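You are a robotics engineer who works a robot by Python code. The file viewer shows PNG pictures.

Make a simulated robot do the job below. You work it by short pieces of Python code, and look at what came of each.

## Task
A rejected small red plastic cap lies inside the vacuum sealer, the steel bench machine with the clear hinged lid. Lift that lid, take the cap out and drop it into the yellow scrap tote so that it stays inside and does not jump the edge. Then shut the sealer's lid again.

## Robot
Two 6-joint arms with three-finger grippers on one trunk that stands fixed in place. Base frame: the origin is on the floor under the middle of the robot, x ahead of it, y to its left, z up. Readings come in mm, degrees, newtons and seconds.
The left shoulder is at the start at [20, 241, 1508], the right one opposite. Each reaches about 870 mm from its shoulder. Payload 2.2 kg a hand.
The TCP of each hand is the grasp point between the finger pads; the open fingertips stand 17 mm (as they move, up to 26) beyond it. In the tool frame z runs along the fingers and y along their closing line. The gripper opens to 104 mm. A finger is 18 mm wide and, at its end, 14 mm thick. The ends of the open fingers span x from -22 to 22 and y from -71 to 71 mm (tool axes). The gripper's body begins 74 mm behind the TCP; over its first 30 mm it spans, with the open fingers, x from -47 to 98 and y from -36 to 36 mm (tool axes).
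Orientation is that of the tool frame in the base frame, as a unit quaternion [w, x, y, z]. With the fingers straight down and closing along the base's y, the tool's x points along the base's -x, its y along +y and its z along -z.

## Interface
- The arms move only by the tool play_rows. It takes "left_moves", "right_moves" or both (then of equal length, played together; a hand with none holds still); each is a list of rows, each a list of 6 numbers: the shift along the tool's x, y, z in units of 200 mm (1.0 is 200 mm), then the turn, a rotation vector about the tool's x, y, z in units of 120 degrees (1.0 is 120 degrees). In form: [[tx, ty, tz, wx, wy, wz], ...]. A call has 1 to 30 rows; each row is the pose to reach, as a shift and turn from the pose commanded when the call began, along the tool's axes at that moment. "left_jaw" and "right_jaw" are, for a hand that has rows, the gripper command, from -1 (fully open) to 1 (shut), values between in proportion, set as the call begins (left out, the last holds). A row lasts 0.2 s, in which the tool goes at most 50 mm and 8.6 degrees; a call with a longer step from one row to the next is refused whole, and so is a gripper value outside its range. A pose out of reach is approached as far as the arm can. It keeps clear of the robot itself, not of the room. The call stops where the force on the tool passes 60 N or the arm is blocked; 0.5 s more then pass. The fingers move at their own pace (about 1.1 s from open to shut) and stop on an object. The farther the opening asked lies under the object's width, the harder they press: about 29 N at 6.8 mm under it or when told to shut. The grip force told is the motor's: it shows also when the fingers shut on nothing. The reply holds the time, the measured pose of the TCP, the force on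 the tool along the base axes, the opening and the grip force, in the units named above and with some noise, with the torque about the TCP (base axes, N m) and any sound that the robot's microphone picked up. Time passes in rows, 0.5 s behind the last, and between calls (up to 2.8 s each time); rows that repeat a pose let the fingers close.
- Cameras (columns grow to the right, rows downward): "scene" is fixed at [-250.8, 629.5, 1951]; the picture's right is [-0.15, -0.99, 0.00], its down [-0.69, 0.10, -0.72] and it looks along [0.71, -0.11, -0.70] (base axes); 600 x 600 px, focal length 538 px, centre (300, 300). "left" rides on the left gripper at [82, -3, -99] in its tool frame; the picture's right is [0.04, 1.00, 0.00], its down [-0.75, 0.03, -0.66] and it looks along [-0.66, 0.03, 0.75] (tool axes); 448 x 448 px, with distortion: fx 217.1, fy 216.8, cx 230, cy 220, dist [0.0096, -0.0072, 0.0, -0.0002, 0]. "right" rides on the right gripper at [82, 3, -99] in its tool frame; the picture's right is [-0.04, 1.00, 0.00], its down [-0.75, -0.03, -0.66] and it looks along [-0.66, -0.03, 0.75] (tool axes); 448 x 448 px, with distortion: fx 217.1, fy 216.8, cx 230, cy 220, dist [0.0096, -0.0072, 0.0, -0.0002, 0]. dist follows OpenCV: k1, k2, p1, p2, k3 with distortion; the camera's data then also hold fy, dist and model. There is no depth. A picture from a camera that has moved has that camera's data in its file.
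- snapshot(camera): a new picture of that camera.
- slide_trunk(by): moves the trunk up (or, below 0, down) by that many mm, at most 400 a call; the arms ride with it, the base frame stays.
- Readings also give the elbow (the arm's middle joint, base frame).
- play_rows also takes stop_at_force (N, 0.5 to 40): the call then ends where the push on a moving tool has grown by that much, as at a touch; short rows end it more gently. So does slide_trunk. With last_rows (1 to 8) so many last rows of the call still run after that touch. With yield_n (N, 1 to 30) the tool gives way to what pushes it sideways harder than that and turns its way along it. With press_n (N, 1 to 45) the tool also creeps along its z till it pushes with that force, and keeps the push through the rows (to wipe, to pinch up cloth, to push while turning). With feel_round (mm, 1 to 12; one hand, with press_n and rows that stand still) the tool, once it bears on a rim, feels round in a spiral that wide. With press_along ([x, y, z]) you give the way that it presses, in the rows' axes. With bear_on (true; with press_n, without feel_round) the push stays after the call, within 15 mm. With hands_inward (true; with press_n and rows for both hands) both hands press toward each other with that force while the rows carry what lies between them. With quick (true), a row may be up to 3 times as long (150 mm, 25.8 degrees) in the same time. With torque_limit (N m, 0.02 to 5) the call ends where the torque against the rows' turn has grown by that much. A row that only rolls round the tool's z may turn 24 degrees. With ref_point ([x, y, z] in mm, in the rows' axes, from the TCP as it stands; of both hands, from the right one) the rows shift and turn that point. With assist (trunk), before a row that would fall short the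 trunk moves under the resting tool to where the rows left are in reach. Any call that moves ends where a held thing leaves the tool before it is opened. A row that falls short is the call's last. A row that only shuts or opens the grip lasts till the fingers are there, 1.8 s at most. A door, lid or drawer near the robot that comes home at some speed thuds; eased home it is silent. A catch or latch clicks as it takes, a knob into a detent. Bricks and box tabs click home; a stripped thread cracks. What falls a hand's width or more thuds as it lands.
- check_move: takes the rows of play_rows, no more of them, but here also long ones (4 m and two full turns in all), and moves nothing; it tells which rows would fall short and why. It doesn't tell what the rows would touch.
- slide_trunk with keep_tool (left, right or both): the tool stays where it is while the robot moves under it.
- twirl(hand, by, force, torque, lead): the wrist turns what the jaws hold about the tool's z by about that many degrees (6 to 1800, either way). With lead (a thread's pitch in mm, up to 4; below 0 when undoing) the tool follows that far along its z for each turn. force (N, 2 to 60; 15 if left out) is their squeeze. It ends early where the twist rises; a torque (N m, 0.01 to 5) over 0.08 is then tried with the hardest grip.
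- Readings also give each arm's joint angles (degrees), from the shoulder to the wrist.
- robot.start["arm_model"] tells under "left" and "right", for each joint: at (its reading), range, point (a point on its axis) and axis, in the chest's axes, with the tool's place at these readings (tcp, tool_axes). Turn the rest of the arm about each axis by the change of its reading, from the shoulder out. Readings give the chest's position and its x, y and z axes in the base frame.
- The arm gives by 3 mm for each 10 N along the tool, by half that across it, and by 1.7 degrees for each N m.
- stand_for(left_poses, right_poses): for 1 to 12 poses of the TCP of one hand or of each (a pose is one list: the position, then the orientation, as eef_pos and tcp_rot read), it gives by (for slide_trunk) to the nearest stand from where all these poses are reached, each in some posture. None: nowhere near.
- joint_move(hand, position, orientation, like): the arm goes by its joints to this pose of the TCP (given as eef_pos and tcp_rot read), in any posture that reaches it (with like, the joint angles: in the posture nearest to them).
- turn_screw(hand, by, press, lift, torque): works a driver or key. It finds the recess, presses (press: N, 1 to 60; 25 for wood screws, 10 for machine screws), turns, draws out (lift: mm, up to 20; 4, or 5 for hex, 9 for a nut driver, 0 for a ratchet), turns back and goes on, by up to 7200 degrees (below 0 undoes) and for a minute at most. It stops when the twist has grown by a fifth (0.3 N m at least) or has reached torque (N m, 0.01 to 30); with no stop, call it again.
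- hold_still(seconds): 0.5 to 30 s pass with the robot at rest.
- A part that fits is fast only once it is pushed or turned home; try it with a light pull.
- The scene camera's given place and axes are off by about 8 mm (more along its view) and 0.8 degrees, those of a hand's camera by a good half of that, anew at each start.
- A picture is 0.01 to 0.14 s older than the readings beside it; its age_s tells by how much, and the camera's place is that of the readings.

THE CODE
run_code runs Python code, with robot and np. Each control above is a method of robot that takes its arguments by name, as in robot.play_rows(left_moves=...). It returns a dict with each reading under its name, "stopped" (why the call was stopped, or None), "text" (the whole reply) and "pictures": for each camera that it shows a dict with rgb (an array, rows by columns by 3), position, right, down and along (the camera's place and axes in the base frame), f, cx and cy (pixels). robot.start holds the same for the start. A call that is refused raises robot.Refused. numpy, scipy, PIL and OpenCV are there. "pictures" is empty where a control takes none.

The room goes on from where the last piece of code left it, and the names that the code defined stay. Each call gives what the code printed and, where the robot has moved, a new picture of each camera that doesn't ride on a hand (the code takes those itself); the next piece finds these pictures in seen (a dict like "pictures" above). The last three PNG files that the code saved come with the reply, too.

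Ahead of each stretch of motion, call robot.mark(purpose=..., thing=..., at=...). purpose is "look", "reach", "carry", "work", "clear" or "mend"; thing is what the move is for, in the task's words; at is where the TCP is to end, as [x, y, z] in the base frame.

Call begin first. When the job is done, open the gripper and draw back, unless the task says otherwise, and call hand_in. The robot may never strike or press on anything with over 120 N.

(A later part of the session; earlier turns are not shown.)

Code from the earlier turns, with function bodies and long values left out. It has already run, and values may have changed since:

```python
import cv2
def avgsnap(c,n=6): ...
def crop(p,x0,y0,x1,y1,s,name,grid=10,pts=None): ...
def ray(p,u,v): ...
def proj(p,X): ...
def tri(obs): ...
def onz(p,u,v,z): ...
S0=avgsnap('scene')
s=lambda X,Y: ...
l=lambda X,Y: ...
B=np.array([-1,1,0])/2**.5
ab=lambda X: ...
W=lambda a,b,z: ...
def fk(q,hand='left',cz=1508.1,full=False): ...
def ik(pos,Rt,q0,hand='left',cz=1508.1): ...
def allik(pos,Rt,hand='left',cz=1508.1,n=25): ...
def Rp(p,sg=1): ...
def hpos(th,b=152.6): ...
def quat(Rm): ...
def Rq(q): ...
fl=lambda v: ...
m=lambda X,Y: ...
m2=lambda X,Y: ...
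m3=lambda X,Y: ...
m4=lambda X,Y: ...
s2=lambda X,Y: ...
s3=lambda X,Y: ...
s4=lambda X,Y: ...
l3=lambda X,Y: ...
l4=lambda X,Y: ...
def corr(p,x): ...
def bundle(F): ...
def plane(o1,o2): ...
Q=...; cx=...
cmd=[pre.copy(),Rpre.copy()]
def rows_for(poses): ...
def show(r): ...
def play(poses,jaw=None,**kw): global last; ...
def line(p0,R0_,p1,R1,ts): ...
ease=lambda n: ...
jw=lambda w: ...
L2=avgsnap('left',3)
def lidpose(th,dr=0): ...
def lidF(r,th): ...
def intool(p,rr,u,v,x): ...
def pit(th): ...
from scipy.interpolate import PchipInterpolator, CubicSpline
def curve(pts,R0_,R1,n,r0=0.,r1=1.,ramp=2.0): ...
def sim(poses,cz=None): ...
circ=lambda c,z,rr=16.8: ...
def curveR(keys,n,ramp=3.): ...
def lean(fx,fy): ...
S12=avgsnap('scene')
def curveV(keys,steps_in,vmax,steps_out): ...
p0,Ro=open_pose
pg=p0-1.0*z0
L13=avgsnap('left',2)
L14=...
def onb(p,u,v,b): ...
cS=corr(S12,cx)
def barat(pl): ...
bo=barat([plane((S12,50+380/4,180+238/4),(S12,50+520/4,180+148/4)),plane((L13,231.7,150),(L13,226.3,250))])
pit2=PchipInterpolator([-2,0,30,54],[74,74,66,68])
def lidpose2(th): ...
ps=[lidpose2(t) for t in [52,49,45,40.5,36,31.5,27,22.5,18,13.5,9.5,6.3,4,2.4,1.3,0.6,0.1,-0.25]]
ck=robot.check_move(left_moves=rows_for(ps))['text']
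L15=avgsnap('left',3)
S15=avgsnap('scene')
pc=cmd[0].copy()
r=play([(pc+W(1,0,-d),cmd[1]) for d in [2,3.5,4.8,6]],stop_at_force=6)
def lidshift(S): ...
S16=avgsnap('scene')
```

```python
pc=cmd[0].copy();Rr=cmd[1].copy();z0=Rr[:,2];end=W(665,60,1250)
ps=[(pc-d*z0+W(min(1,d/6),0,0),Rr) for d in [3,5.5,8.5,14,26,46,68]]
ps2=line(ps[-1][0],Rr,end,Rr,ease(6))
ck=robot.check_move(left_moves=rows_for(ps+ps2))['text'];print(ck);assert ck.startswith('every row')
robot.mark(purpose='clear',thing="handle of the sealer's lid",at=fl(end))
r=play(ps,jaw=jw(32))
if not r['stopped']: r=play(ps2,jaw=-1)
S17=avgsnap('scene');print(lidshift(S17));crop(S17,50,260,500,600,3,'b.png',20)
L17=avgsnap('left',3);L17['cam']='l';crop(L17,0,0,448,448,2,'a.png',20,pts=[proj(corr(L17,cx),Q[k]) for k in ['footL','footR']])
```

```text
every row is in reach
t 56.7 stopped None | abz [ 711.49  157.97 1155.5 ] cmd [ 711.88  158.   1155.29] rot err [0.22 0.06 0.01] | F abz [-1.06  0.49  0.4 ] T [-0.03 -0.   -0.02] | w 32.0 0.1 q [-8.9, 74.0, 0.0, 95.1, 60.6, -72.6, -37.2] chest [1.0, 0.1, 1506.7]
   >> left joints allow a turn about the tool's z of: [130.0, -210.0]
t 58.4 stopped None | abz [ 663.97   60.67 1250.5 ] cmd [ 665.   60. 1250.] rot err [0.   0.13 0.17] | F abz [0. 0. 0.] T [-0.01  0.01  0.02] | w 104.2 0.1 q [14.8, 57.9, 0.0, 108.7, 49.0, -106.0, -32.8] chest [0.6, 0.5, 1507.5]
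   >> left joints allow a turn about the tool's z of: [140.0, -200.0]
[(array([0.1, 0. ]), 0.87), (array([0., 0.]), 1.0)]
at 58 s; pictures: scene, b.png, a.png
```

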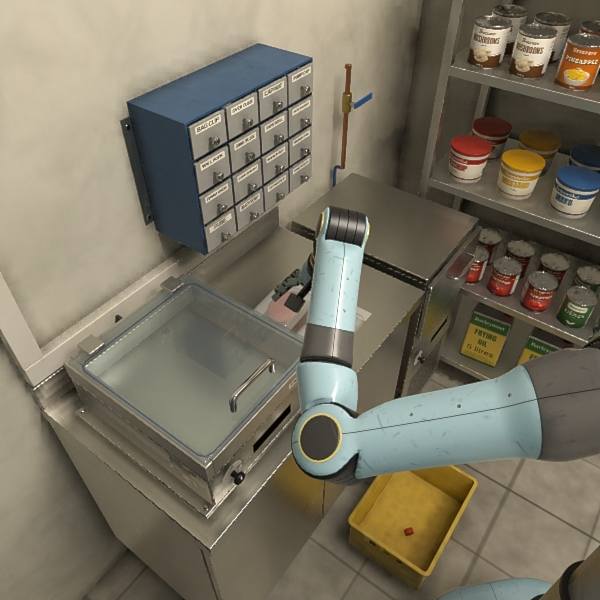

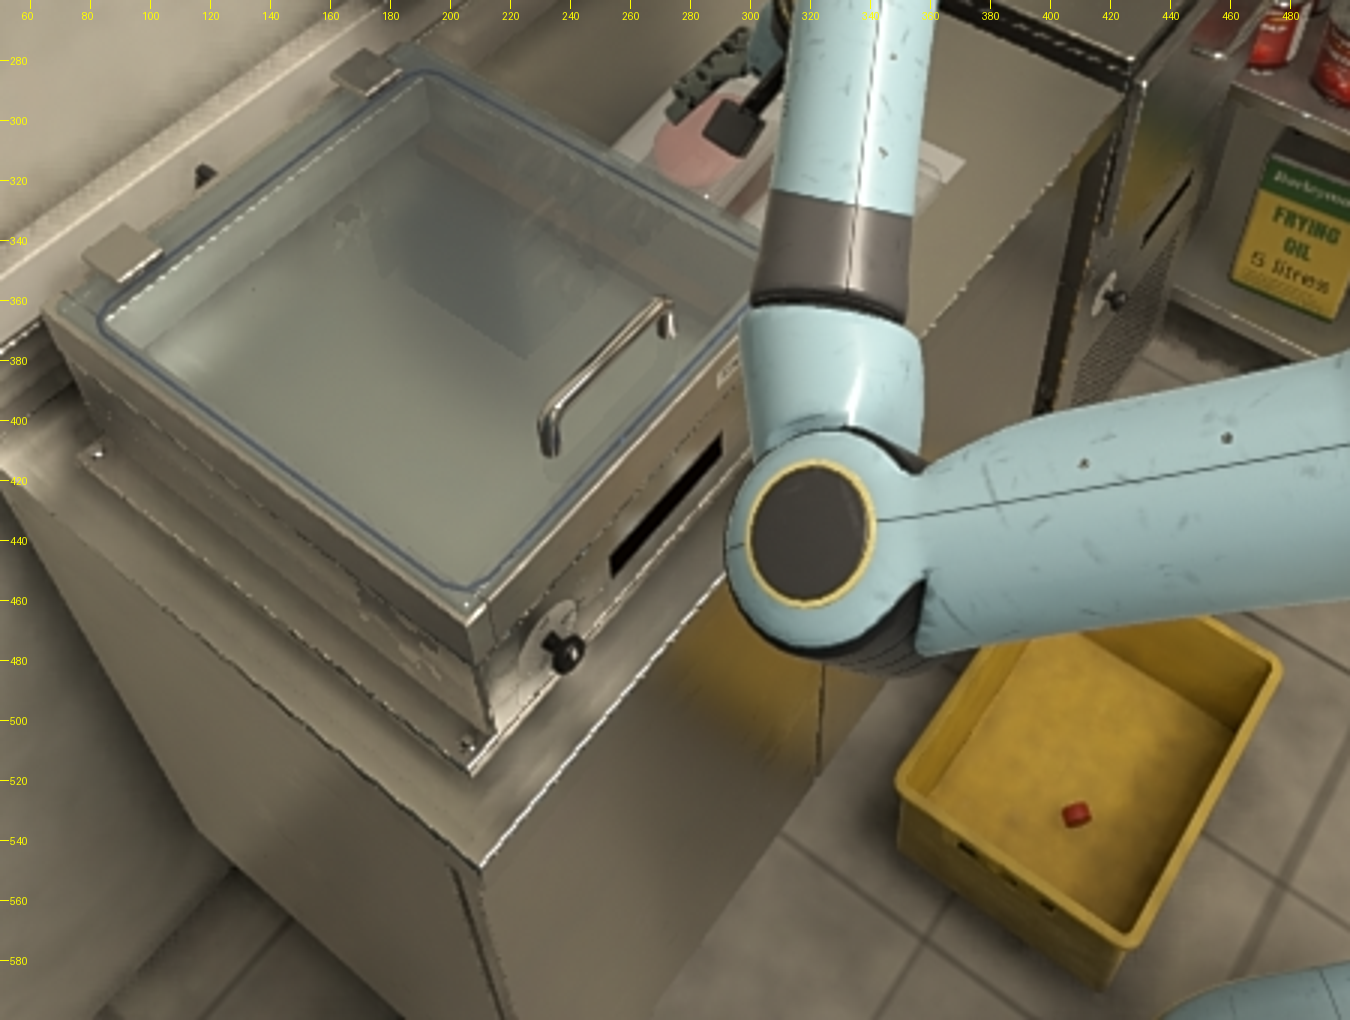

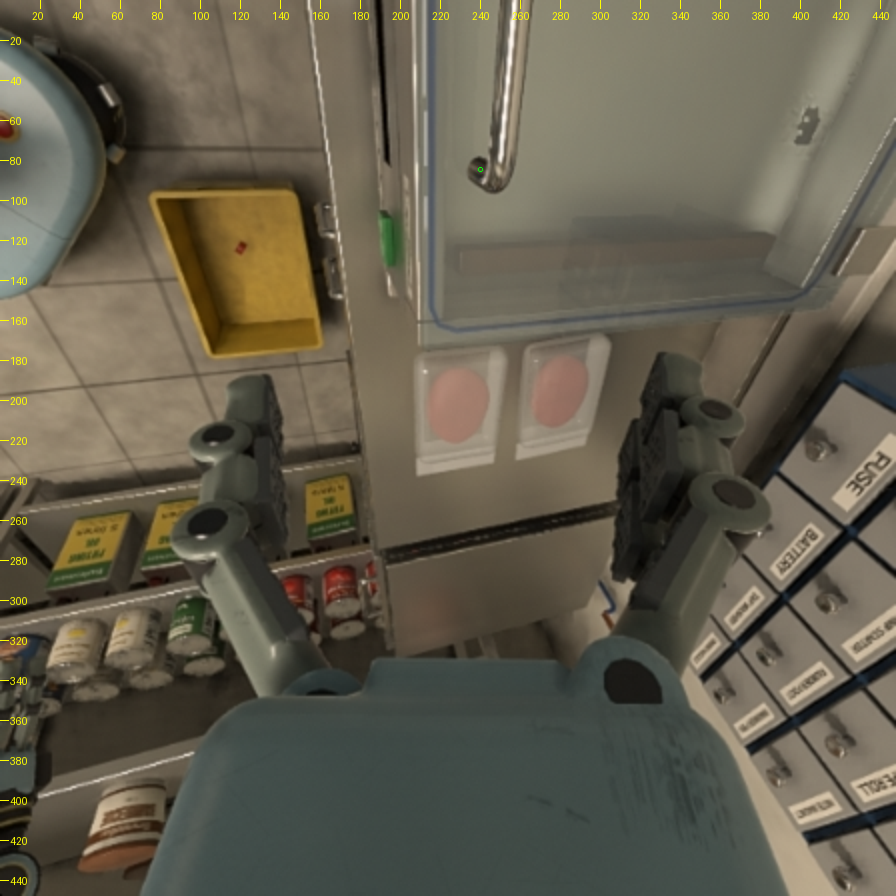

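Request:
hand_in()

```text
Handed in.
```

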